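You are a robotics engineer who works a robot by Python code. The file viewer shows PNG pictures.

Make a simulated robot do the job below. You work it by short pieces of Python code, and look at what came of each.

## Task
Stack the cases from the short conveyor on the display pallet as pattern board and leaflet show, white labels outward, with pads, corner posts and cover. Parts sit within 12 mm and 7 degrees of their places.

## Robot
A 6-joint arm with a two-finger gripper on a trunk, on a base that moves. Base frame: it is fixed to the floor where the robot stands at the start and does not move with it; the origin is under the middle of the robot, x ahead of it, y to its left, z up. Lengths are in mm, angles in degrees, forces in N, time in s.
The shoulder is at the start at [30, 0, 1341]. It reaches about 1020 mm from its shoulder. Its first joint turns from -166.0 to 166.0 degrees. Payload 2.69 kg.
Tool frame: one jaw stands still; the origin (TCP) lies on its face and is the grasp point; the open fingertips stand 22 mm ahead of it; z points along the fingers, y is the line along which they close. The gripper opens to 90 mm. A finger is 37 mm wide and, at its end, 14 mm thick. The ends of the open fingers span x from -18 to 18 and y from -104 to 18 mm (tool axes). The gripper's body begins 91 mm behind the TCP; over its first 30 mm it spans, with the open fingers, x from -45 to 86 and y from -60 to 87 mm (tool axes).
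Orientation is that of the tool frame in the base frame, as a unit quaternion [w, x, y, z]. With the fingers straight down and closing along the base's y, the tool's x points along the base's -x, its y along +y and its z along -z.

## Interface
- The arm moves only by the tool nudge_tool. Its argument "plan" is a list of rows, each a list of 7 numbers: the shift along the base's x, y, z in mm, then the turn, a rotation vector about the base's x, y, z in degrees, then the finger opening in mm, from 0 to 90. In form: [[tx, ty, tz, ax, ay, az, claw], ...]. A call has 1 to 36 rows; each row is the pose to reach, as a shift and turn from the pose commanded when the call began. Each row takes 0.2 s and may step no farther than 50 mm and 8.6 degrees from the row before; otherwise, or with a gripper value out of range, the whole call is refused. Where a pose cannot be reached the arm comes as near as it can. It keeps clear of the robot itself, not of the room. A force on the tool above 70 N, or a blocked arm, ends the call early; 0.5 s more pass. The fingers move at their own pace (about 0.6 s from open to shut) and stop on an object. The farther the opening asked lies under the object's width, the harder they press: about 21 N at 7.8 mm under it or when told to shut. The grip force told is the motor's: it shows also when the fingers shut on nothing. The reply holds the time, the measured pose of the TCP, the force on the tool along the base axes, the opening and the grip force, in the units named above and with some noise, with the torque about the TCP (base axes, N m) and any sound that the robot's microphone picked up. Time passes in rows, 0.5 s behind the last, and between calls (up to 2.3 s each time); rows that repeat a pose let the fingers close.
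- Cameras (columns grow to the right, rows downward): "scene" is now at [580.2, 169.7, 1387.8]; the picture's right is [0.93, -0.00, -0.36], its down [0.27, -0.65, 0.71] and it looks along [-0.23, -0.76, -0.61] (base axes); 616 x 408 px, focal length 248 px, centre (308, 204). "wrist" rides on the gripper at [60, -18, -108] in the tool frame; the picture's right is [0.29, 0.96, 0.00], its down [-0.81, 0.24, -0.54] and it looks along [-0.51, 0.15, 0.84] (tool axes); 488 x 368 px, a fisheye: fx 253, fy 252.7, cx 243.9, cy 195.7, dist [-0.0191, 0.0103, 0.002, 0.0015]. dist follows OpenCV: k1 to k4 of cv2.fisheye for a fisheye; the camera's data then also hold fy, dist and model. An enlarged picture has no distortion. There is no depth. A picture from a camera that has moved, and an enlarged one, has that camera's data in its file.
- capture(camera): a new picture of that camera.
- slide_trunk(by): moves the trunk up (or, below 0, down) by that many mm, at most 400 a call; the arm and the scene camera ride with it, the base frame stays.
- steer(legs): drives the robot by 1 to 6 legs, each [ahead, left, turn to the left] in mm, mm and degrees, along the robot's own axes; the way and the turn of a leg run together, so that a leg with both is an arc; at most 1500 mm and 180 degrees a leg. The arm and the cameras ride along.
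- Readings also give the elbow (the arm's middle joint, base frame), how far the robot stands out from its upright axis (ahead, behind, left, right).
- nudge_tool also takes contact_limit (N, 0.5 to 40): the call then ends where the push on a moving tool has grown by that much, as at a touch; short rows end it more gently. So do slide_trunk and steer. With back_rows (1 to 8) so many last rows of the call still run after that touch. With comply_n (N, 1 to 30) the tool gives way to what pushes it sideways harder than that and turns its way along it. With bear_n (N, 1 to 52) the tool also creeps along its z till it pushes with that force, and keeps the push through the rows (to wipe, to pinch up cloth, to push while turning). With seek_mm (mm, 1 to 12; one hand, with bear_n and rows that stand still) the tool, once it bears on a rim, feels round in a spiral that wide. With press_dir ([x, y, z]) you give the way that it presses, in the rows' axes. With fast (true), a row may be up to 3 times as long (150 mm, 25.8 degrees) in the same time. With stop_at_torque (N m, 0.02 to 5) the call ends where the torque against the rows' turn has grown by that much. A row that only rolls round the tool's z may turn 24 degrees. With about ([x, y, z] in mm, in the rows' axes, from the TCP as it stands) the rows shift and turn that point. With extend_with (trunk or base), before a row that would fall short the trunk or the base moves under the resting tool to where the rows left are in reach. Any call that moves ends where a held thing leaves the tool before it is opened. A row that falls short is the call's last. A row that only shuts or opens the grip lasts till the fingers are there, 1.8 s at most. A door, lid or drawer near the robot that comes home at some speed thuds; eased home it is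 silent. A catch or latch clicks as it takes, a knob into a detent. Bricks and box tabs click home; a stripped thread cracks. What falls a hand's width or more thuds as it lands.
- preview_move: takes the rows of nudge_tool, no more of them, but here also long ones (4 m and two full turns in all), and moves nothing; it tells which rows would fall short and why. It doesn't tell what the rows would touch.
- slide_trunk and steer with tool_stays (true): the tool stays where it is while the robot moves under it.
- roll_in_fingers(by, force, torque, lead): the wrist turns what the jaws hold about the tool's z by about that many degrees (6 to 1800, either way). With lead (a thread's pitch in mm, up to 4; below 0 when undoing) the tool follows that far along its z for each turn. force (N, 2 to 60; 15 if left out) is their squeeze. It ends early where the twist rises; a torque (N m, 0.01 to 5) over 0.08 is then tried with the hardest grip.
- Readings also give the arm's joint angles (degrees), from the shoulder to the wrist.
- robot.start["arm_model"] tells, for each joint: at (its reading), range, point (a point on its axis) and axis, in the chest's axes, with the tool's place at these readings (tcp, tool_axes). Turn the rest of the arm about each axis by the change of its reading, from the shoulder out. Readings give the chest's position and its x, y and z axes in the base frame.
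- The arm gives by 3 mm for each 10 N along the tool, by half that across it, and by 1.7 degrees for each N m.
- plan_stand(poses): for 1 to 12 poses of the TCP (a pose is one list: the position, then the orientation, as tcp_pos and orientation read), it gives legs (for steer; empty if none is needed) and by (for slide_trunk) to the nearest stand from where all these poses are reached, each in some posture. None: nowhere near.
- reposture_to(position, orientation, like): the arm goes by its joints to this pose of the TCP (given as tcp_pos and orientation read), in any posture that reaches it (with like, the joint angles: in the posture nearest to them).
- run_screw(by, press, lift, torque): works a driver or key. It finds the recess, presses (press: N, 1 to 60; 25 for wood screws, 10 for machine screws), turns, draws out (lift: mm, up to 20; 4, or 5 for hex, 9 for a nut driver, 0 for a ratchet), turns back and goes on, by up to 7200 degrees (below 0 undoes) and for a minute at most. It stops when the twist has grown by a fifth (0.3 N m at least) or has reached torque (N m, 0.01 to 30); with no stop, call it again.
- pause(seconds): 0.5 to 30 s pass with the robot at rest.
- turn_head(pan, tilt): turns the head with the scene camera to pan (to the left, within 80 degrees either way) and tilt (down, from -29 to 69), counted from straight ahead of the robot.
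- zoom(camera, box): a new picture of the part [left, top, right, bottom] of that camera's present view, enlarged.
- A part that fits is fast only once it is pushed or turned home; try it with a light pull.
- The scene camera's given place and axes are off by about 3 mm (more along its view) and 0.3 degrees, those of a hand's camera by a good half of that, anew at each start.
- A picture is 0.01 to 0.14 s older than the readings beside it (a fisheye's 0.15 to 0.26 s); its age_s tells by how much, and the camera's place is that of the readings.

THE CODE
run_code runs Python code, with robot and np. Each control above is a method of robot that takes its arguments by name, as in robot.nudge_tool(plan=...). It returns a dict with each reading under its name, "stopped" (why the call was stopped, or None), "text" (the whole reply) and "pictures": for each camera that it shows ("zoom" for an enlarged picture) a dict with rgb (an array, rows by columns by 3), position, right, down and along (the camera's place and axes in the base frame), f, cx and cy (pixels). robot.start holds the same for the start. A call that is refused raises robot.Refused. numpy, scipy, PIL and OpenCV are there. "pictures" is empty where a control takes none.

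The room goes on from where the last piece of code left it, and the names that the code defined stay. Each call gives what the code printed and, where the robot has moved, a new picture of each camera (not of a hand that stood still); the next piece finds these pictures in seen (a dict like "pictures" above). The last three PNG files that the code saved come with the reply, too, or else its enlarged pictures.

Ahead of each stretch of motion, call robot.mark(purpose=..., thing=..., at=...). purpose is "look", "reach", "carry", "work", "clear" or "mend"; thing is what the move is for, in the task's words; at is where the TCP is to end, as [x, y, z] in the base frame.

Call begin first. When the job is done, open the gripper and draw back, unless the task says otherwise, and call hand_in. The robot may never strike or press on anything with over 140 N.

Request:
begin()

```text
The code runs in /workdir/runs/start0.
time: 0.0
tcp_pos: [607.7, 131.0, 1297.9]
orientation: [0.0, 0.0, 1.0, 0.0]
force: [0.5, 0.1, 0.3]
ft_torque: [-0.02, -0.03, 0.01]
opening: 89.9
grip_force: 0.1
joint angles: [-12.8, 29.9, 0.0, 87.2, 0.0, 62.8, 12.9]
elbow: [261.6, 51.6, 1671.8]
trunk travel left (down, up): [-410.0, 130.0]
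robot x, y, heading: [0.8, -1.3, 0.1]
stands out: [660.0, 270.0, 270.0, 270.0]
chest position: [4.6, 0.3, 1339.7]
chest axes: [[1.0, 0.0, -0.0032], [0.0, 1.0, -0.0006], [0.0032, 0.0006, 1.0]]
head pan, tilt: [20.8, 49.1]
at 0 s; pictures: scene, wrist
```

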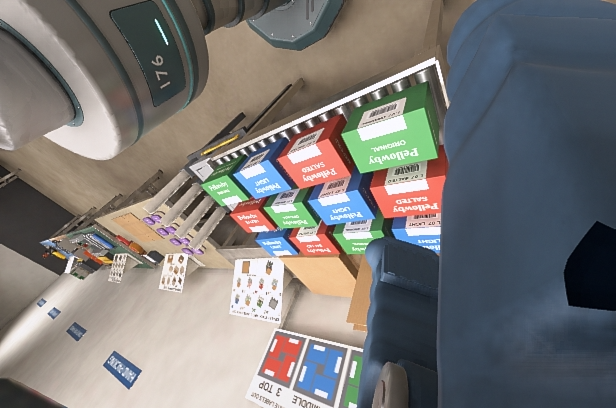

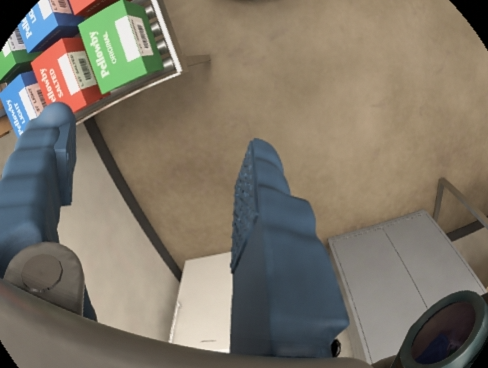

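```python
import json
for k,v in robot.start.items():
    if k!='pictures': print(k, v)
for c,p in robot.start['pictures'].items():
    print(c, {k:(v if k!='rgb' else v.shape) for k,v in p.items()})
print([m for m in dir(robot) if not m.startswith('_')])
```

```text
stopped None
text time: 0.0
tcp_pos: [607.7, 131.0, 1297.9]
orientation: [0.0, 0.0, 1.0, 0.0]
force: [0.5, 0.1, 0.3]
ft_torque: [-0.02, -0.03, 0.01]
opening: 89.9
grip_force: 0.1
joint angles: [-12.8, 29.9, 0.0, 87.2, 0.0, 62.8, 12.9]
elbow: [261.6, 51.6, 1671.8]
trunk travel left (down, up): [-410.0, 130.0]
robot x, y, heading: [0.8, -1.3, 0.1]
stands out: [660.0, 270.0, 270.0, 270.0]
chest position: [4.6, 0.3, 1339.7]
chest axes: [[1.0, 0.0, -0.0032], [0.0, 1.0, -0.0006], [0.0032, 0.0006, 1.0]]
head pan, tilt: [20.8, 49.1]
time 0.0
tcp_pos [607.7, 131.0, 1297.9]
orientation [0.0, 0.0, 1.0, 0.0]
force [0.5, 0.1, 0.3]
ft_torque [-0.02, -0.03, 0.01]
opening 89.9
grip_force 0.1
joint angles [-12.8, 29.9, 0.0, 87.2, 0.0, 62.8, 12.9]
elbow [261.6, 51.6, 1671.8]
trunk travel left (down, up) [-410.0, 130.0]
robot x, y, heading [0.8, -1.3, 0.1]
stands out [660.0, 270.0, 270.0, 270.0]
chest position [4.6, 0.3, 1339.7]
chest axes [[1.0, 0.0, -0.0032], [0.0, 1.0, -0.0006], [0.0032, 0.0006, 1.0]]
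head pan, tilt [20.8, 49.1]
arm_model {'at': [-12.83, 29.87, 0.0, 87.18, -0.04, 62.82, 12.85], 'range': [[-164.0, 164.0], [-84.0, 118.0], [0.0, 0.0], [2.0, 147.0], [-164.0, 164.0], [-115.0, 115.0], [-172.0, 172.0]], 'point': [[26.2, -0.7, -172.4], [25.7, -0.8, 0.8], [84.4, 12.6, 106.5], [255.0, 51.5, 333.6], [376.6, 79.2, 314.7], [598.0, 129.6, 199.7], [598.4, 129.6, 129.7]], 'axis': [[0.0032, 0.0006, -1.0], [-0.2221, 0.975, -0.0001], [0.0, 0.0, 0.0], [-0.2221, 0.975, -0.0001], [0.8698, 0.1981, -0.4519], [-0.2224, 0.9749, -0.0007], [0.0055, 0.0005, -1.0]], 'slides': [False, False, False, False, False, False, False], 'tcp': [599.4, 129.7, -38.3], 'tool_axes': [[-1.0, 0.0, -0.0055], [0.0, 1.0, 0.0005], [0.0055, 0.0005, -1.0]]}
scene {'position': array([ 580.2,  169.7, 1387.8]), 'right': array([ 9.346e-01, -2.000e-04, -3.558e-01]), 'down': array([ 0.269 , -0.6539,  0.7071]), 'along': array([-0.2328, -0.7565, -0.6111]), 'f': 248.0, 'cx': 308.0, 'cy': 204.0, 'age_s': 0.037, 'rgb': (408, 616, 3)}
wrist {'position': array([ 547.2,  114.7, 1404.5]), 'right': array([-2.889e-01,  9.573e-01,  1.000e-04]), 'down': array([0.8091, 0.2441, 0.5346]), 'along': array([ 0.5118,  0.1545, -0.8451]), 'f': 253.0, 'cx': 243.9, 'cy': 195.7, 'fy': 252.7, 'dist': array([-0.0191,  0.0103,  0.002 ,  0.0015]), 'model': 'fisheye', 'age_s': 0.224, 'rgb': (368, 488, 3)}
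['Refused', 'start']
at 0 s; pictures: none, as the robot has not moved
```

```python
from PIL import Image
import cv2
def save(p,name,rot=0,scale=1):
    im=Image.fromarray(p['rgb'] if isinstance(p,dict) else p)
    if rot: im=im.rotate(rot,expand=True,resample=Image.BICUBIC)
    if scale!=1: im=im.resize((int(im.width*scale),int(im.height*scale)),Image.BICUBIC)
    im.save(name)
r=robot.zoom(camera='scene',box=[220,250,300,330])
z=r['pictures']['zoom']; print({k:(v if k!='rgb' else v.shape) for k,v in z.items()}); print(r['text'])
save(z,'a.png',180,1.5)
r=robot.zoom(camera='scene',box=[240,320,380,408])
save(r['pictures']['zoom'],'b.png',180,1.5)
r=robot.zoom(camera='scene',box=[90,160,290,310])
save(r['pictures']['zoom'],'c.png',180,1.5)
```

```text
{'position': array([ 580.2,  169.7, 1387.8]), 'right': array([ 9.346e-01, -2.000e-04, -3.558e-01]), 'down': array([ 0.269 , -0.6539,  0.7071]), 'along': array([-0.2328, -0.7565, -0.6111]), 'f': 1264.9, 'cx': 552.8, 'cy': -234.6, 'age_s': 0.037, 'rgb': (408, 616, 3)}
5.10 times; it has an f, cx and cy of its own
at 0 s; pictures: a.png, b.png, c.png
```

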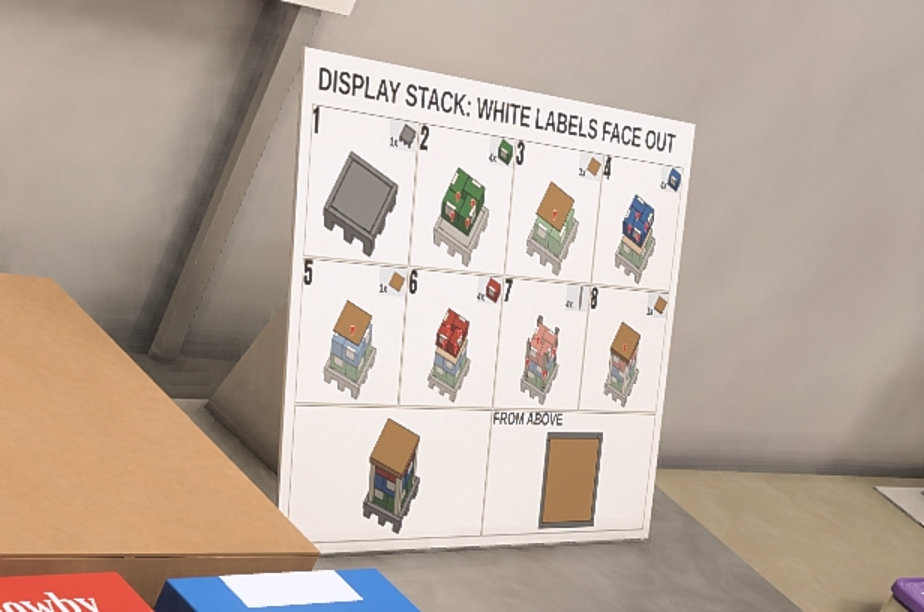

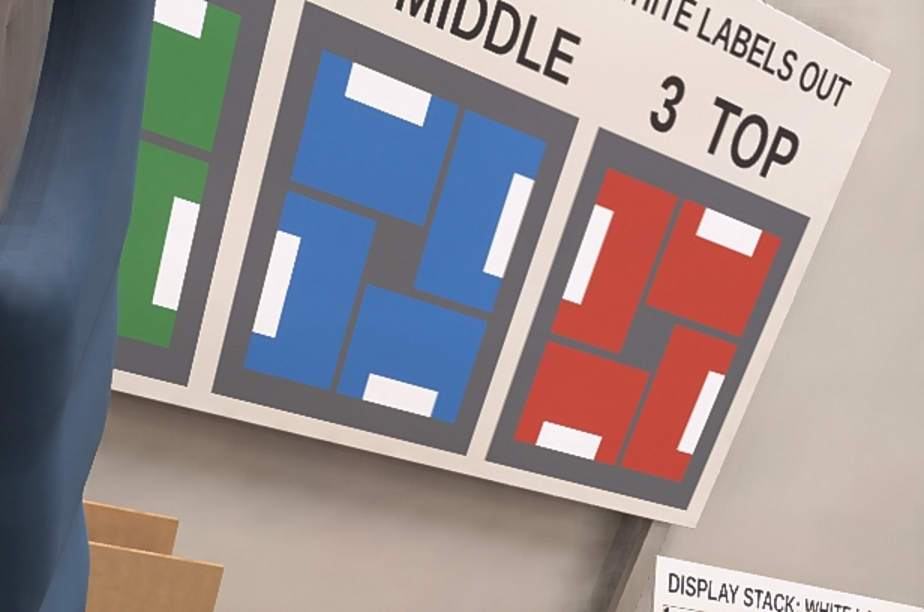

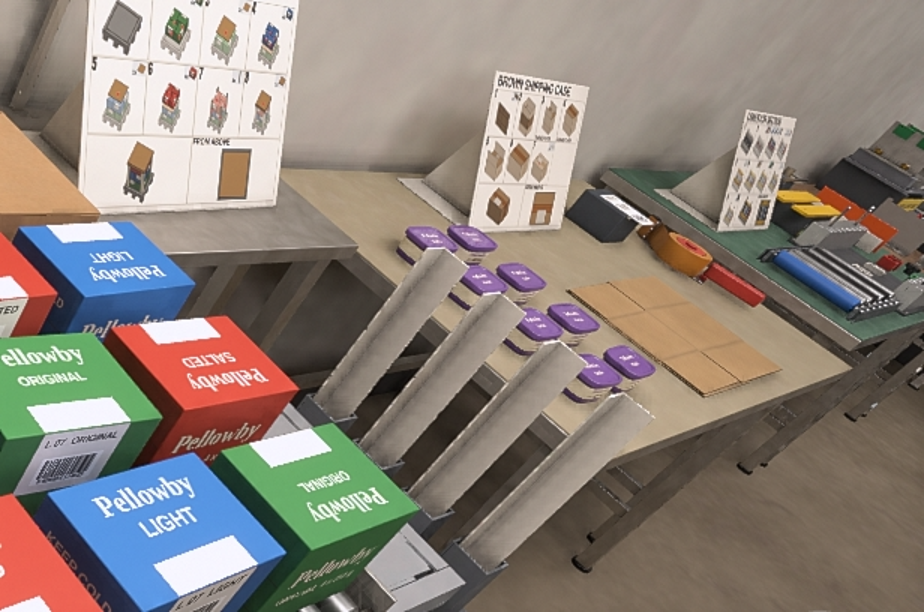

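```python
robot.mark(purpose='look',thing='display pallet and conveyor',at=[607.7,131.0,1297.9])
r=robot.turn_head(pan=-35,tilt=45)
print(r['text'])
for c,p in r['pictures'].items():
    print(c, {k:(v if k!='rgb' else v.shape) for k,v in p.items()})
```

```text
time: 1.6
tcp_pos: [608.1, 130.9, 1297.5]
orientation: [0.0, 0.0, 1.0, -0.001]
force: [-0.2, -0.2, 0.5]
ft_torque: [0.01, 0.0, 0.03]
opening: 89.9
grip_force: 0.0
joint angles: [-12.8, 30.0, 0.0, 87.1, -0.1, 62.9, 12.8]
elbow: [259.9, 51.9, 1672.5]
trunk travel left (down, up): [-410.0, 130.0]
robot x, y, heading: [0.8, -1.3, 0.1]
stands out: [694.0, 270.0, 270.0, 270.0]
chest position: [4.6, 0.4, 1339.7]
chest axes: [[1.0, 0.0, -0.0032], [0.0, 1.0, -0.0006], [0.0032, 0.0006, 1.0]]
head pan, tilt: [-35.0, 45.0]
at 2 s; pictures: scene, wrist
```

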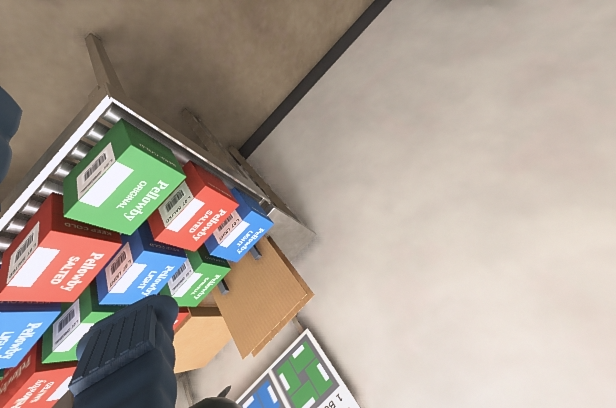

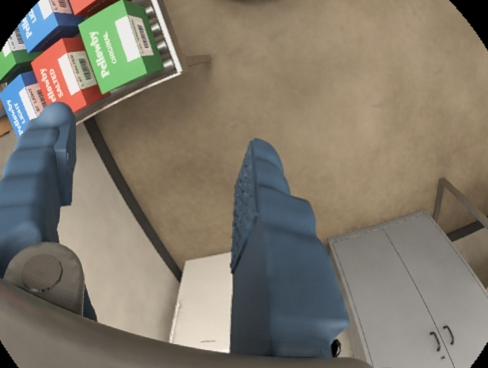

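```python
def info(p): return {k:(np.round(v,3) if k!='rgb' and k!='model' else (v.shape if k=='rgb' else v)) for k,v in p.items()}
for c,p in seen.items(): print(c,info(p))
S0=robot.start['pictures']['scene']; S1=seen['scene']; W0=seen['wrist']
save(S1,'a.png',180,2)
r=robot.zoom(camera='scene',box=[160,220,380,408])
save(r['pictures']['zoom'],'b.png',180,1.5)
```

```text
scene {'position': array([ 655. ,  175.5, 1393.5]), 'right': array([0.82 , 0.001, 0.572]), 'down': array([-0.404, -0.707,  0.58 ]), 'along': array([ 0.405, -0.707, -0.579]), 'f': np.float64(248.0), 'cx': np.float64(308.0), 'cy': np.float64(204.0), 'age_s': np.float64(0.027), 'rgb': (408, 616, 3)}
wrist {'position': array([ 547.7,  114.6, 1404.2]), 'right': array([-0.289,  0.957, -0.   ]), 'down': array([0.81 , 0.244, 0.534]), 'along': array([ 0.511,  0.154, -0.846]), 'f': np.float64(253.0), 'cx': np.float64(243.9), 'cy': np.float64(195.7), 'fy': np.float64(252.7), 'dist': array([-0.019,  0.01 ,  0.002,  0.002]), 'model': 'fisheye', 'age_s': np.float64(0.214), 'rgb': (368, 488, 3)}
at 2 s; pictures: a.png, b.png
```

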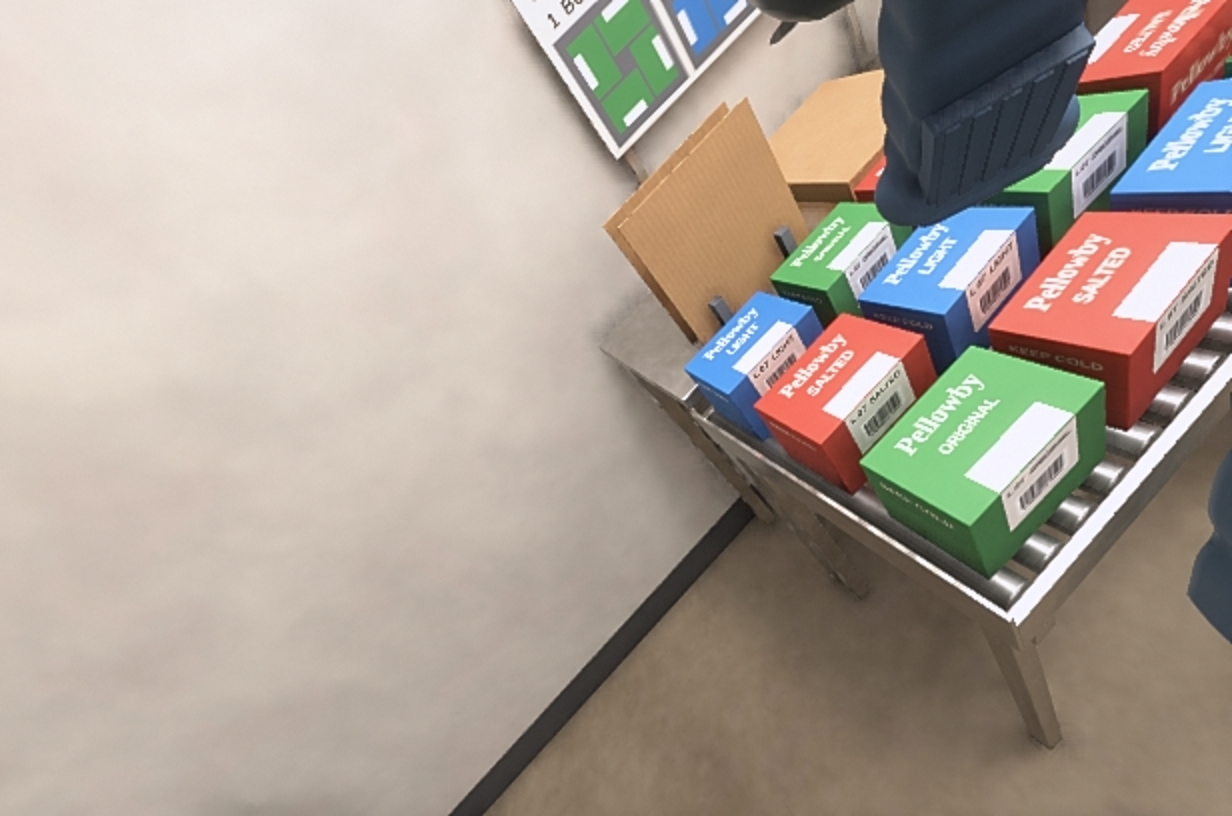

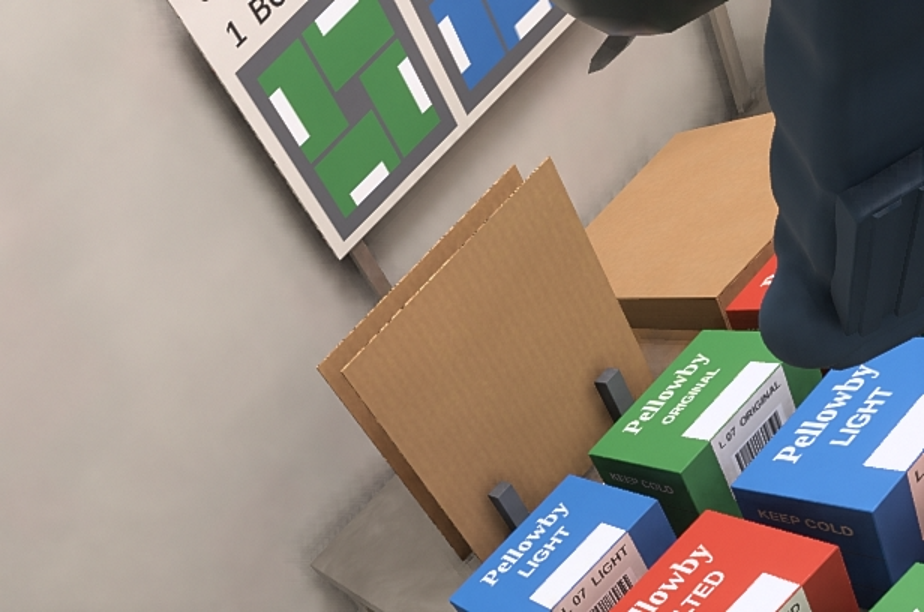

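```python
r=robot.turn_head(pan=25,tilt=-29)
S2=robot.capture(camera='scene')['pictures']['scene']
print(r['text']); print(info(S2))
save(S2,'a.png',0,2)
```

```text
time: 3.5
tcp_pos: [608.1, 130.9, 1297.6]
orientation: [0.0, 0.0, 1.0, -0.001]
force: [-0.7, 0.2, 0.3]
ft_torque: [-0.04, 0.0, -0.02]
opening: 89.9
grip_force: 0.0
joint angles: [-12.8, 30.0, 0.0, 87.1, -0.1, 62.9, 12.8]
elbow: [259.9, 51.9, 1672.5]
trunk travel left (down, up): [-410.0, 130.0]
robot x, y, heading: [0.8, -1.3, 0.1]
stands out: [661.0, 270.0, 309.0, 270.0]
chest position: [4.6, 0.4, 1339.7]
chest axes: [[1.0, 0.0, -0.0032], [0.0, 1.0, -0.0007], [0.0032, 0.0007, 1.0]]
head pan, tilt: [25.1, -28.6]
{'position': array([ 580. ,  286.4, 1399.4]), 'right': array([ 0.905, -0.001, -0.426]), 'down': array([-0.204, -0.878, -0.432]), 'along': array([-0.374,  0.478, -0.795]), 'f': np.float64(248.0), 'cx': np.float64(308.0), 'cy': np.float64(204.0), 'age_s': np.float64(0.029), 'rgb': (408, 616, 3)}
at 4 s; pictures: scene, wrist, a.png
```

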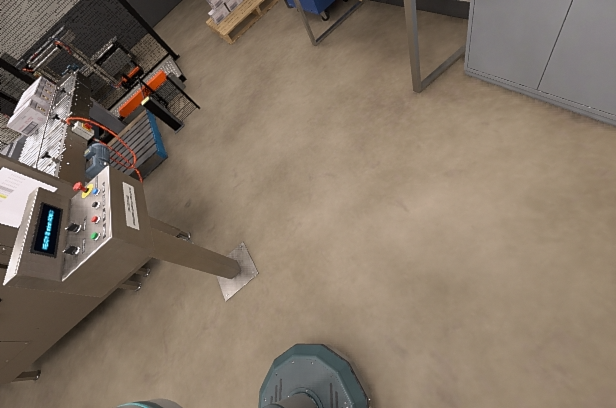

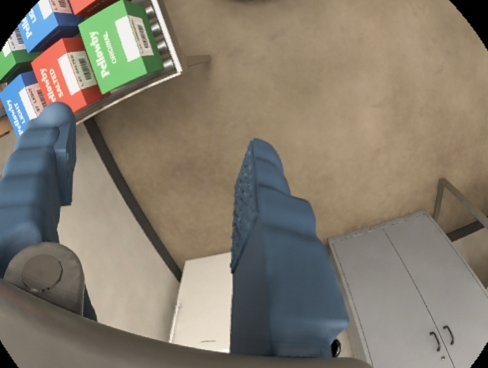

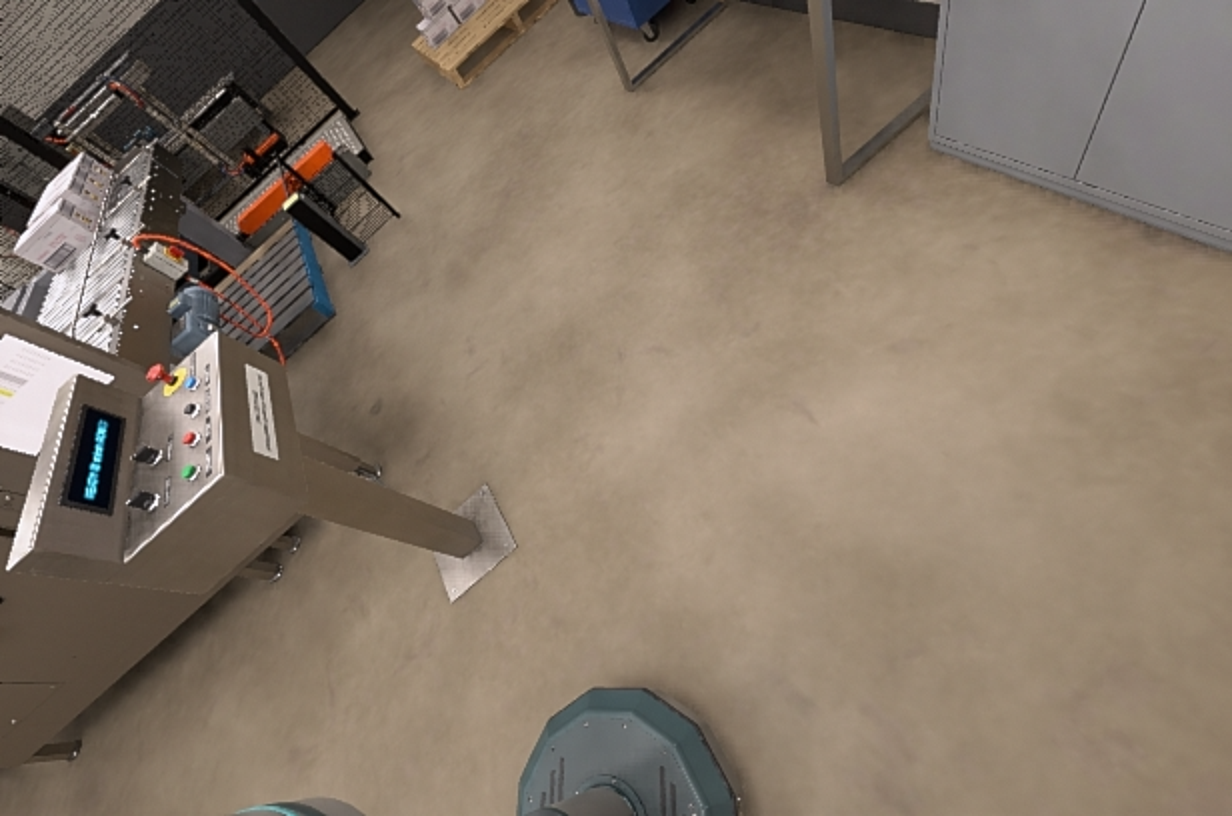

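```python
r=robot.turn_head(pan=42,tilt=42)
S3=robot.capture(camera='scene')['pictures']['scene']
print(info(S3))
save(S3,'a.png',180,2)
```

```text
{'position': array([ 552.3,  179.8, 1398.2]), 'right': array([ 0.741, -0.001, -0.672]), 'down': array([ 0.448, -0.744,  0.496]), 'along': array([-0.5  , -0.669, -0.55 ]), 'f': np.float64(248.0), 'cx': np.float64(308.0), 'cy': np.float64(204.0), 'age_s': np.float64(0.023), 'rgb': (408, 616, 3)}
at 5 s; pictures: scene, wrist, a.png
```

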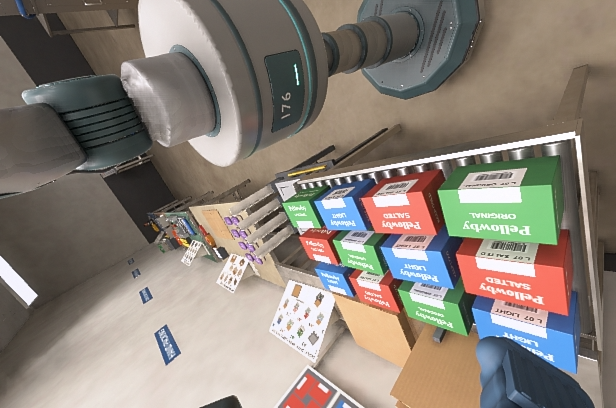

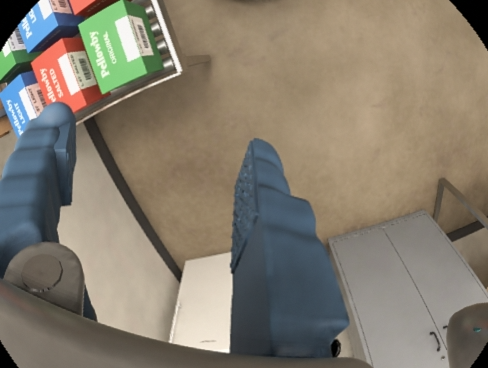

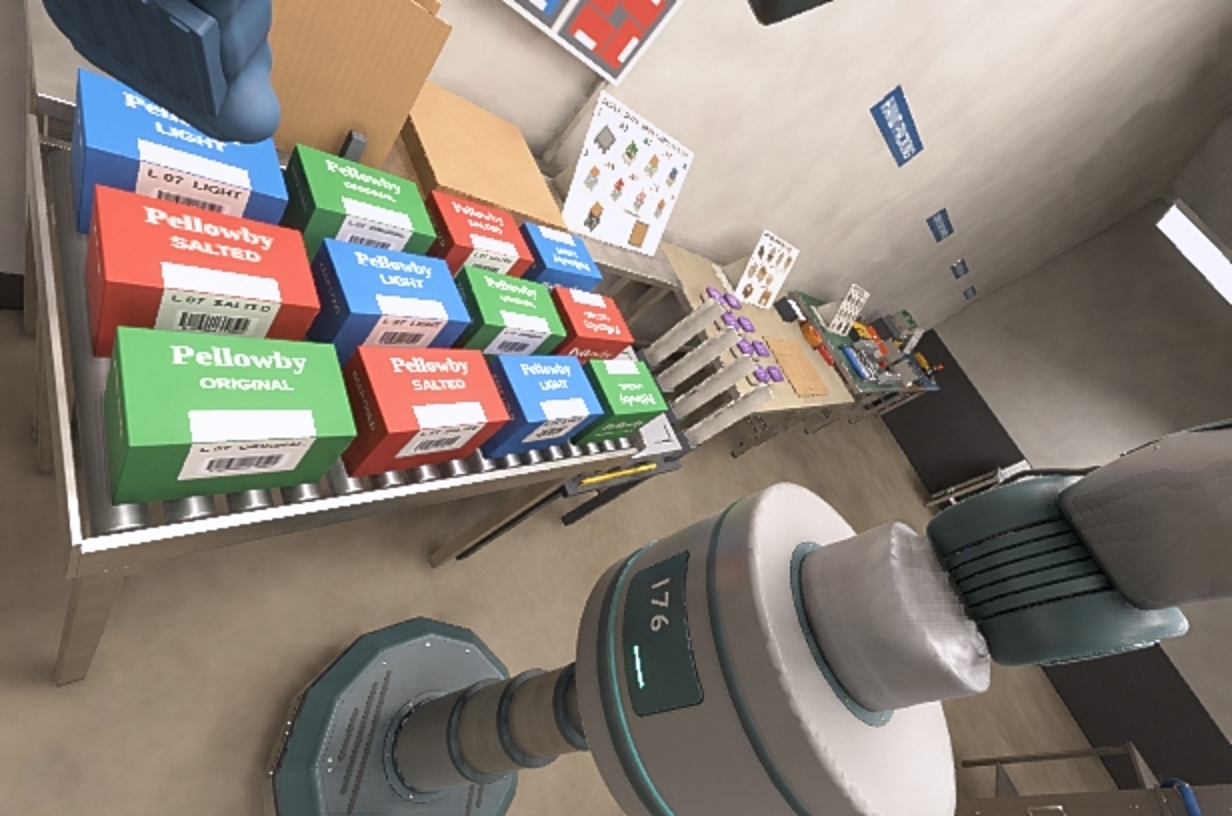

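```python
r=robot.zoom(camera='scene',box=[230,130,380,270]); Z3a=r['pictures']['zoom']
save(Z3a,'a.png',180,2)
r=robot.zoom(camera='scene',box=[260,270,460,408]); Z3b=r['pictures']['zoom']
save(Z3b,'b.png',180,2)
r=robot.zoom(camera='scene',box=[270,275,345,365]); Z3c=r['pictures']['zoom']
save(Z3c,'c.png',180,2)
```

```text
at 5 s; pictures: a.png, b.png, c.png
```

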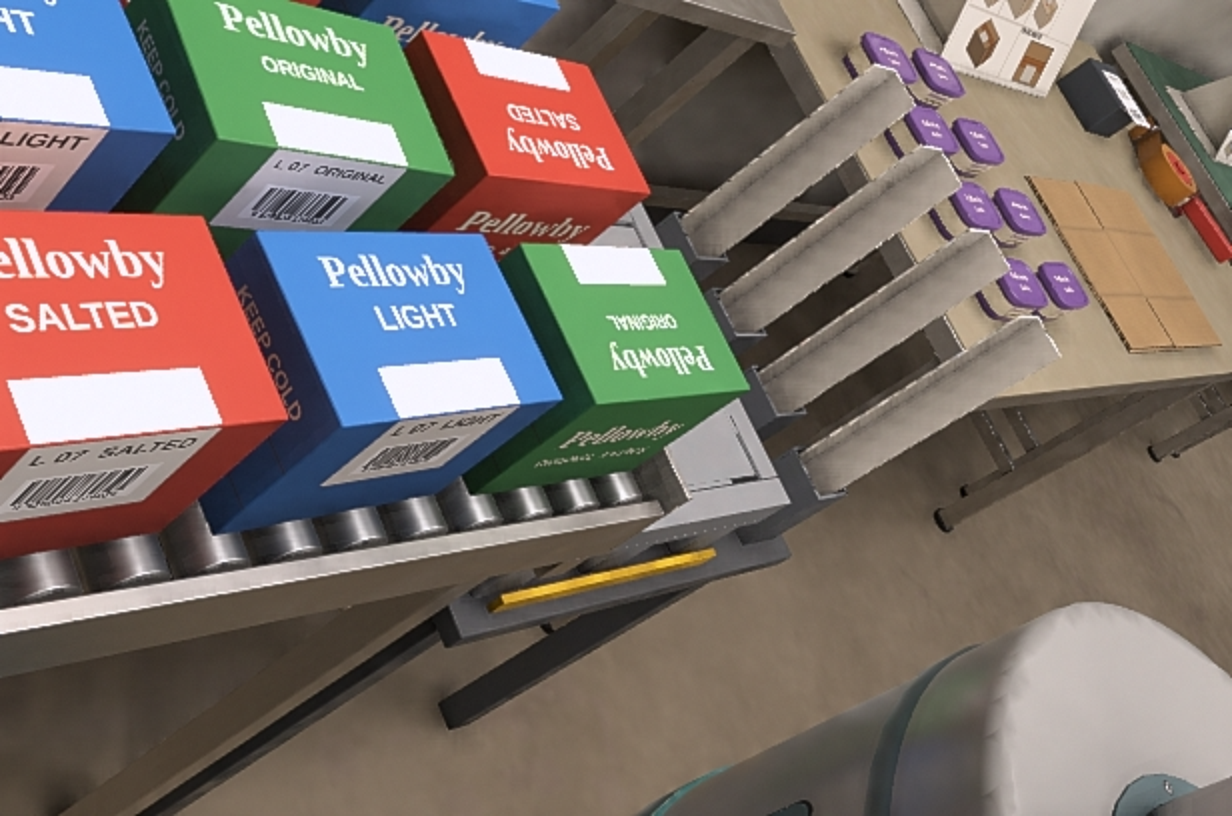

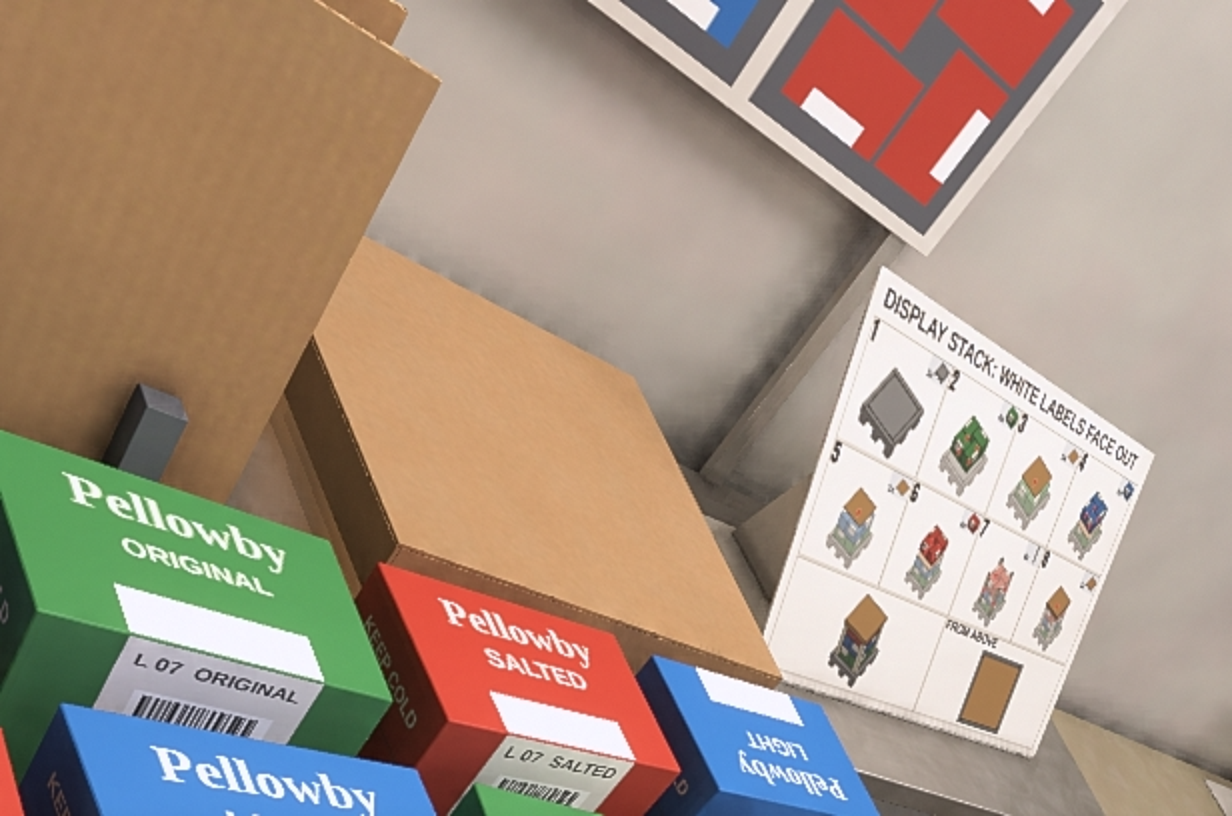

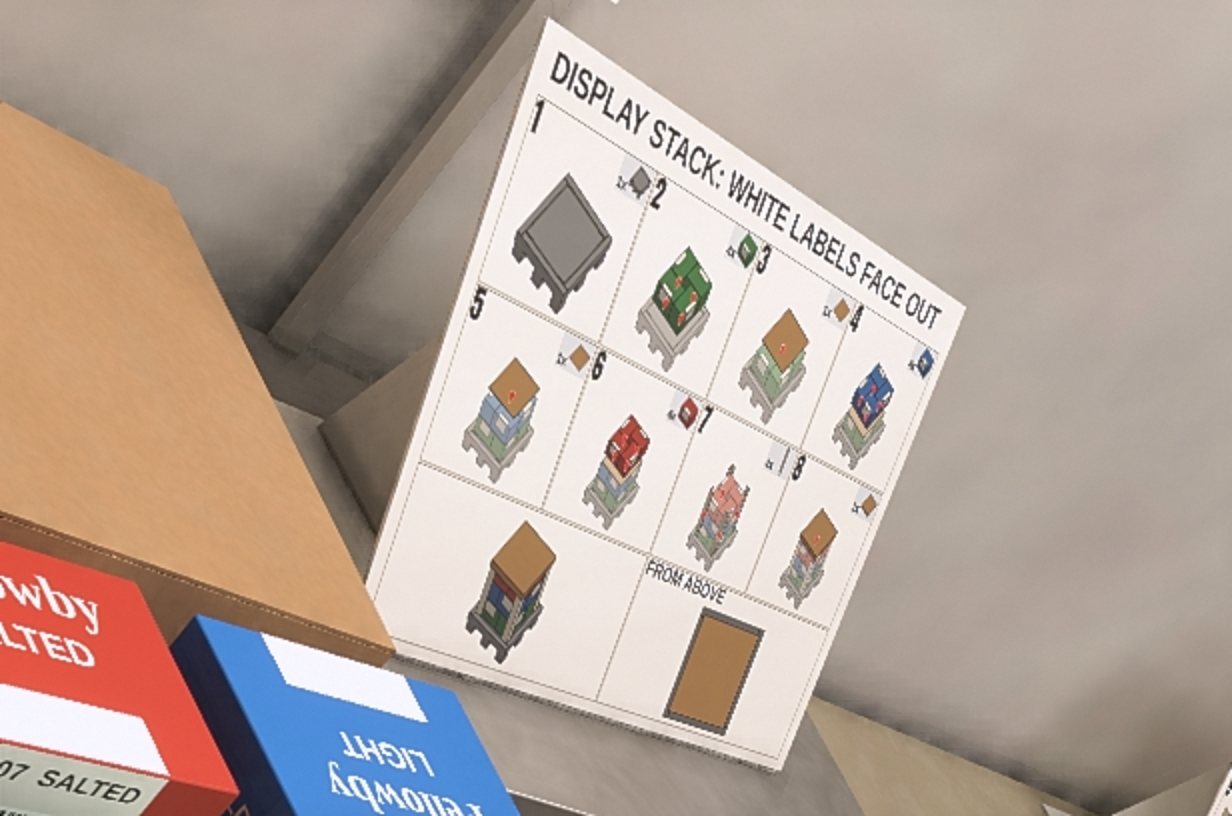

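```python
from scipy.spatial.transform import Rotation as Rot
from scipy.optimize import least_squares
np.set_printoptions(precision=1,suppress=True,linewidth=160)
def camR(p):
    M=np.array([p['right'],p['down'],p['along']],float).T
    U,_,Vt=np.linalg.svd(M); return U@Vt
def ray(p,u,v):
    if p.get('model')=='fisheye':
        K=np.array([[p['f'],0,p['cx']],[0,p['fy'],p['cy']],[0,0,1.]])
        xy=cv2.fisheye.undistortPoints(np.array([[[u,v]]],float),K,np.array(p['dist'],float))[0,0]
        d=np.array([xy[0],xy[1],1.])
    else: d=np.array([(u-p['cx'])/p['f'],(v-p['cy'])/p.get('fy',p['f']),1.])
    d=camR(p)@d; return np.array(p['position'],float), d/np.linalg.norm(d)
def proj(p,X):
    X=np.atleast_2d(np.array(X,float)); c=(X-p['position'])@camR(p)
    if p.get('model')=='fisheye':
        r=np.hypot(c[:,0],c[:,1]); th=np.arctan2(r,c[:,2]); k=p['dist']
        td=th*(1+k[0]*th**2+k[1]*th**4+k[2]*th**6+k[3]*th**8)
        return np.c_[p['cx']+p['f']*td*c[:,0]/r, p['cy']+p['fy']*td*c[:,1]/r]
    return np.c_[p['cx']+p['f']*c[:,0]/c[:,2], p['cy']+p.get('fy',p['f'])*c[:,1]/c[:,2]]
def onz(p,u,v,z):
    o,d=ray(p,u,v); return o+d*(z-o[2])/d[2]
def tri(obs):
    A=np.zeros((3,3)); b=np.zeros(3)
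    for p,u,v in obs:
        o,d=ray(p,u,v); M=np.eye(3)-np.outer(d,d); A+=M; b+=M@o
    X=np.linalg.solve(A,b)
    return X,[np.round(proj(p,X)[0]-[u,v],1) for p,u,v in obs]
def R2(u,v): return (616-u/2,408-v/2)
print('corner',tri([(S3,*R2(82,546)),(S1,*R2(1012,618)),(W0,181,72)]))
print('foot',tri([(S3,*R2(70,683)),(S1,*R2(1047,745))]), onz(S3,*R2(70,683),0))
for a,b in [((118,328),(861,461)),((334,344),(972,346)),((356,433),(1104,381)),((125,443),(968,527))]:
    print('green',tri([(S3,*R2(*a)),(S1,*R2(*b))]))
```

```text
corner (array([621.8,  -8.1, 826. ]), [array([-0.7, -0. ]), array([1.7, 1.3]), array([ 1.2, -0.1])])
foot (array([ 619.9,  -69.9, -154. ]), [array([ 1.3, -1.6]), array([0.6, 1.6])]) [612.4 -50.3   0. ]
green (array([ 675.7, -127.5,  951.7]), [array([ 0.2, -0.3]), array([0.1, 0.3])])
green (array([ 541.9, -210.9,  951.5]), [array([ 0.6, -0.9]), array([0.5, 1. ])])
green (array([ 489. , -117.9,  959. ]), [array([ 0.3, -0.6]), array([0.4, 0.7])])
green (array([623.8, -36.2, 955.9]), [array([ 1.1, -1.3]), array([0.6, 1.3])])
at 5 s; pictures: none, as the robot has not moved
```

```python
th=np.radians(31.3); U=np.array([np.cos(th),np.sin(th),0]); Wd=np.array([np.sin(th),-np.cos(th),0])
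def uw(X): return np.array([X@U,X@Wd,X[2]])
print('table foot',uw(onz(Z3a,*R2(447,728),0)))
print('conv foot2',uw(onz(S3,*R2(436,567),0)))
print('conv foot1',uw(onz(S3,*R2(70,683),0)))
print('conv corner',[uw(onz(S3,*R2(82,546),z)) for z in (800,830,860)])
print('conv corner2',[uw(onz(Z3a,*R2(660,512),z)) for z in (800,830,860)])
print('table corner',[uw(onz(Z3a,*R2(788,545),z)) for z in (500,600,700)], [uw(onz(Z3a,*R2(460,628),z)) for z in (500,600,700)])
print('pallet corner',[uw(onz(Z3a,*R2(778,478),z)) for z in (600,700,800)])
print('post top',[uw(onz(Z3a,*R2(1040,320),z)) for z in (900,1000,1100)])
print('pad corner',uw(tri([(Z3b,*R2(441,80)),(S1,*R2(746,98))])[0]))
print('cover corner',[uw(onz(Z3b,*R2(400,545),z)) for z in (900,950,1000)],[uw(onz(Z3b,*R2(780,680),z)) for z in (900,950,1000)])
r=robot.zoom(camera='wrist',box=[0,0,200,150]); ZW=r['pictures']['zoom']; print(info(ZW)); save(ZW,'a.png',0,2)
r=robot.zoom(camera='scene',box=[420,125,600,255]); Z3d=r['pictures']['zoom']; save(Z3d,'b.png',0,2)
```

```text
table foot [-773.4  409.6    0. ]
conv foot2 [-232.4  387.7    0. ]
conv foot1 [497.2 361.2   0. ]
conv corner [array([526.2, 339.1, 800. ]), array([528.1, 328.7, 830. ]), array([530.1, 318.4, 860. ])]
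conv corner2 [array([-281.7,  364.7,  800. ]), array([-239.2,  353.1,  830. ]), array([-196.7,  341.5,  860. ])]
table corner [array([-921.8,  419.4,  500. ]), array([-756.2,  387.6,  600. ]), array([-590.7,  355.7,  700. ])] [array([-351.9,  393.8,  500. ]), array([-249.8,  364.8,  600. ]), array([-147.7,  335.8,  700. ])]
pallet corner [array([-798. ,  465.5,  600. ]), array([-627.2,  423.9,  700. ]), array([-456.4,  382.3,  800. ])]
post top [array([-925.8,  492. ,  900. ]), array([-626.5,  420. , 1000. ]), array([-327.2,  348. , 1100. ])]
pad corner [ 190.8  861.7 1137.6]
cover corner [array([ 81.7, 872.8, 900. ]), array([130.3, 798.5, 950. ]), array([ 178.8,  724.3, 1000. ])] [array([-245.9,  884.8,  900. ]), array([-164.5,  809.4,  950. ]), array([ -83.1,  734. , 1000. ])]
{'position': array([ 547.8,  113.6, 1404.8]), 'right': array([-0.3,  1. , -0. ]), 'down': array([0.8, 0.2, 0.5]), 'along': array([ 0.5,  0.2, -0.8]), 'f': np.float64(248.0), 'cx': np.float64(531.8), 'cy': np.float64(531.8), 'age_s': np.float64(0.21), 'rgb': (488, 488, 3)}
at 5 s; pictures: a.png, b.png
```

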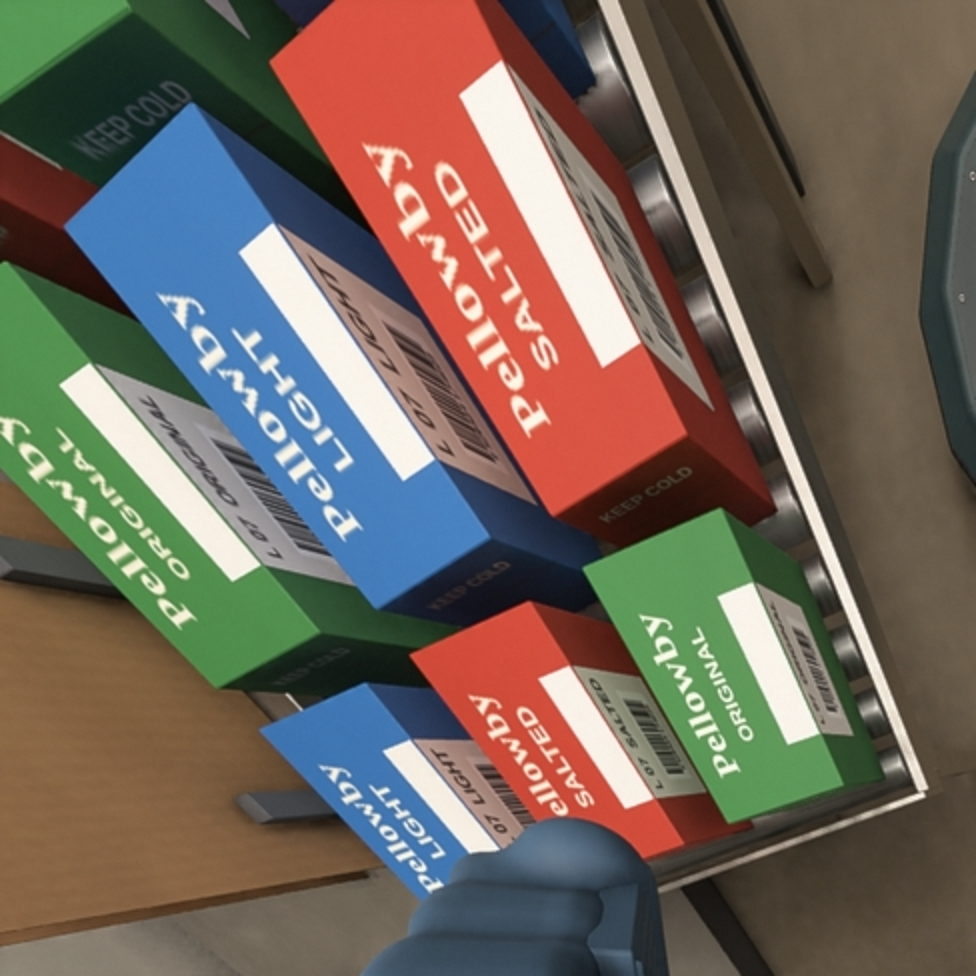

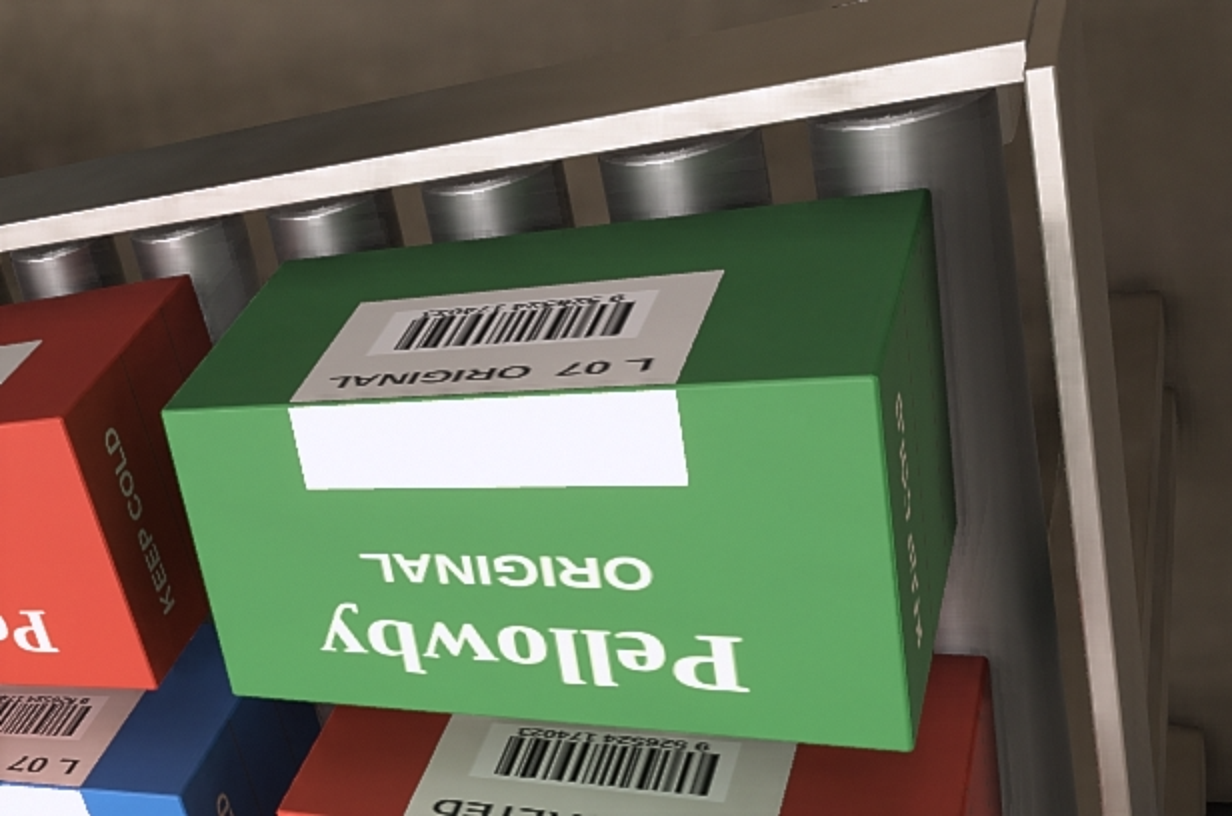

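```python
P={}
for n,a,b in [('ff',(721,507),(163,410)),('fn',(841,782),(877,375)),('bn',(726,822),(912,750)),('bf',(584,567),(233,693)),('fnb',(885,780),(930,189))]:
    X,e=tri([(ZW,a[0]/2,a[1]/2),(Z3d,b[0]/2,b[1]/2)]); P[n]=X; print(n,X,uw(X),e)
for a,b in [('ff','fn'),('fn','bn'),('bn','bf'),('bf','ff'),('fn','fnb')]: print(a,b,np.linalg.norm(P[a]-P[b]))
for z in (950,1000,1050):
    Q=[onz(Z3d,u/2,v/2,z) for u,v in [(163,410),(877,375),(912,750),(233,693)]]
    print(z,[round(np.linalg.norm(Q[i]-Q[(i+1)%4]),1) for i in range(4)], np.degrees(np.arctan2(*(Q[1]-Q[0])[1::-1])))
```

```text
ff [ 476.  -171.4  878.6] [317.7 393.8 878.6] [array([-0., -0.]), array([0., 0.])]
fn [634.2 -81.9 864.1] [499.3 399.5 864.1] [array([-0.1,  0.4]), array([-1.6, -0.7])]
bn [ 698.6 -183.5  872.9] [501.6 519.7 872.9] [array([ 0. , -0.2]), array([0.6, 0.4])]
bf [ 540.2 -263.2  893.7] [324.8 505.5 893.7] [array([-0. , -0.4]), array([0.6, 0.4])]
fnb [633.1 -73.3 754.8] [502.9 391.6 754.8] [array([ 0.1, -0.5]), array([2. , 0.8])]
ff fn 182.33967069048884
fn bn 120.5908791265837
bn bf 178.59030405477904
bf ff 113.02557895592518
fn fnb 109.6658717466272
950 [np.float64(158.8), np.float64(105.7), np.float64(159.4), np.float64(105.8)] 31.6319079163183
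1000 [np.float64(141.1), np.float64(93.9), np.float64(141.7), np.float64(94.0)] 31.63190791631831
1050 [np.float64(123.4), np.float64(82.2), np.float64(123.9), np.float64(82.2)] 31.631907916318287
at 5 s; pictures: none, as the robot has not moved
```

```python
def pose_of(r):
    q=r['orientation']; return np.array(r['tcp_pos'],float), Rot.from_quat([q[1],q[2],q[3],q[0]])
robot.mark(purpose='reach',thing='cases on the conveyor',at=[430,-450,1298])
r=robot.steer(legs=[[0,0,-58.4]])
print(r['text'])
r=robot.turn_head(pan=0,tilt=10)
S4=robot.capture(camera='scene')['pictures']['scene']; W4=robot.capture(camera='wrist')['pictures']['wrist']
np.set_printoptions(precision=3)
print(info(S4)); print(info(W4))
save(S4,'a.png',0,2)
```

```text
time: 8.1
tcp_pos: [440.4, -439.8, 1297.3]
orientation: [0.0, 0.478, 0.878, 0.001]
force: [-0.5, -0.4, -0.7]
ft_torque: [0.02, -0.04, 0.02]
opening: 89.9
grip_force: 0.0
joint angles: [-12.8, 29.9, 0.0, 87.1, 0.1, 62.9, 12.8]
elbow: [186.0, -188.9, 1672.6]
trunk travel left (down, up): [-410.0, 130.0]
robot x, y, heading: [-2.9, -0.4, -57.1]
stands out: [660.0, 270.0, 270.0, 270.0]
chest position: [1.6, -3.6, 1339.7]
chest axes: [[0.5439, -0.8392, -0.0033], [0.8392, 0.5439, -0.0002], [0.002, -0.0027, 1.0]]
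head pan, tilt: [42.1, 41.9]
{'position': array([ 524.2, -384.3, 1367.7]), 'right': array([ 0.544, -0.839, -0.002]), 'down': array([-0.826, -0.536,  0.176]), 'along': array([-0.149, -0.094, -0.984]), 'f': np.float64(248.0), 'cx': np.float64(308.0), 'cy': np.float64(204.0), 'age_s': np.float64(0.044), 'rgb': (408, 616, 3)}
{'position': array([ 392.1, -398.1, 1404.3]), 'right': array([ 0.648,  0.762, -0.001]), 'down': array([ 0.644, -0.547,  0.534]), 'along': array([ 0.406, -0.347, -0.845]), 'f': np.float64(253.0), 'cx': np.float64(243.9), 'cy': np.float64(195.7), 'fy': np.float64(252.7), 'dist': array([-0.019,  0.01 ,  0.002,  0.002]), 'model': 'fisheye', 'age_s': np.float64(0.198), 'rgb': (368, 488, 3)}
at 10 s; pictures: scene, wrist, a.png
```

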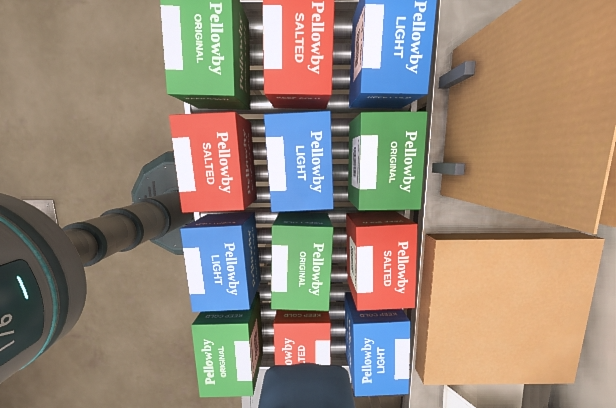

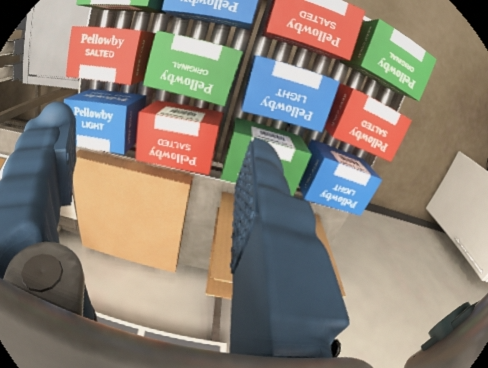

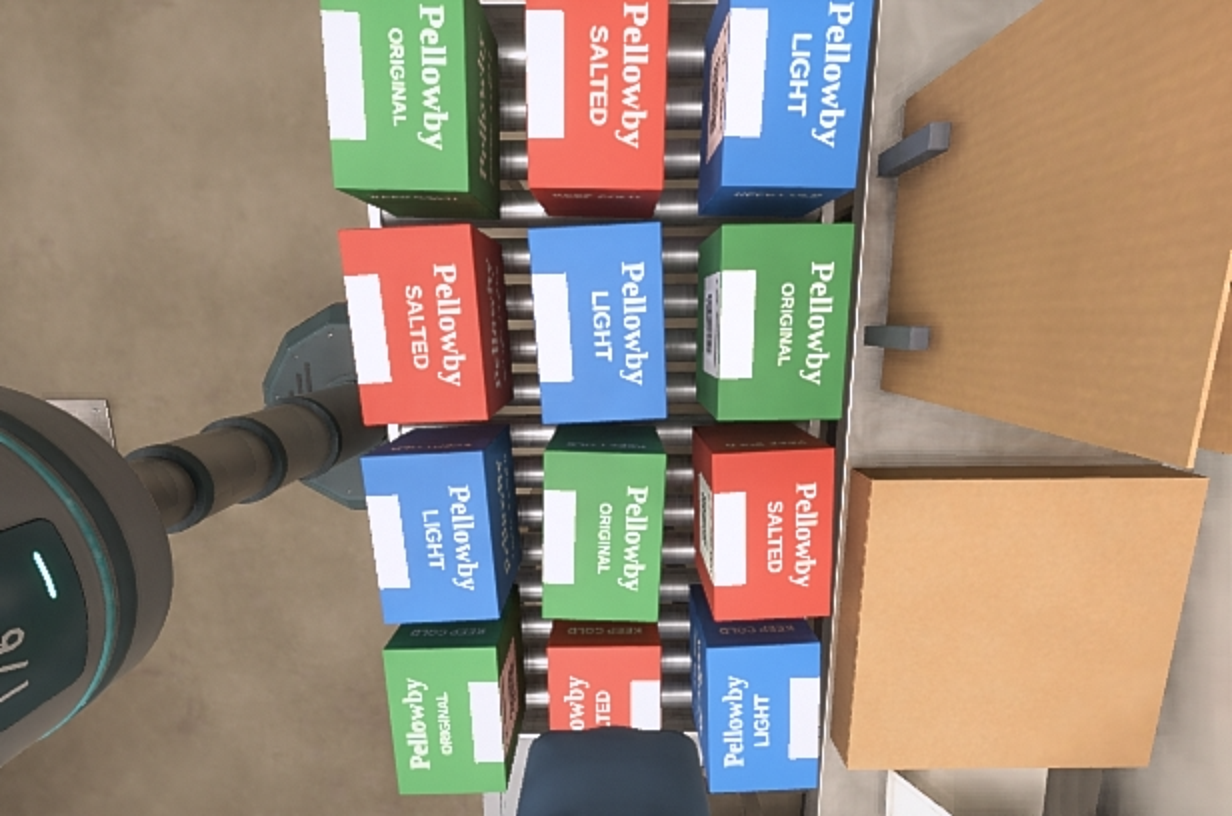

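```python
np.set_printoptions(precision=1)
Q=[]
for a,b in [((339,229),(386,430)),((471,224),(357,346)),((489,419),(482,349)),((363,425),(511,421))]:
    X,e=tri([(S4,a[0]/2,a[1]/2),(S3,*R2(*b))]); Q.append(X); print(X,uw(X),e)
print([round(np.linalg.norm(Q[i]-Q[(i+1)%4]),1) for i in range(4)])
r=robot.zoom(camera='scene',box=[160,100,340,225]); Z4a=r['pictures']['zoom']; save(Z4a,'a.png',0,2)
r=robot.zoom(camera='scene',box=[400,0,616,250]); Z4b=r['pictures']['zoom']; save(Z4b,'b.png',0,2)
r=robot.zoom(camera='wrist',box=[0,0,130,130]); ZW4=r['pictures']['zoom']; save(ZW4,'c.png',0,2)
```

```text
[ 460.7 -151.2  938.3] [315.1 368.5 938.3] [array([ 0., -0.]), array([-0., -0.])]
[ 522.3 -240.   936. ] [321.6 476.4 936. ] [array([-0.4,  0.6]), array([0.5, 0.3])]
[ 387.2 -336.3  938.9] [156.1 488.5 938.9] [array([-0.9,  1.3]), array([1. , 0.3])]
[ 321.9 -244.7  936.4] [147.9 376.3 936.4] [array([-0.5,  0.7]), array([0.6, 0.1])]
[np.float64(108.1), np.float64(165.9), np.float64(112.6), np.float64(167.4)]
at 10 s; pictures: a.png, b.png, c.png
```

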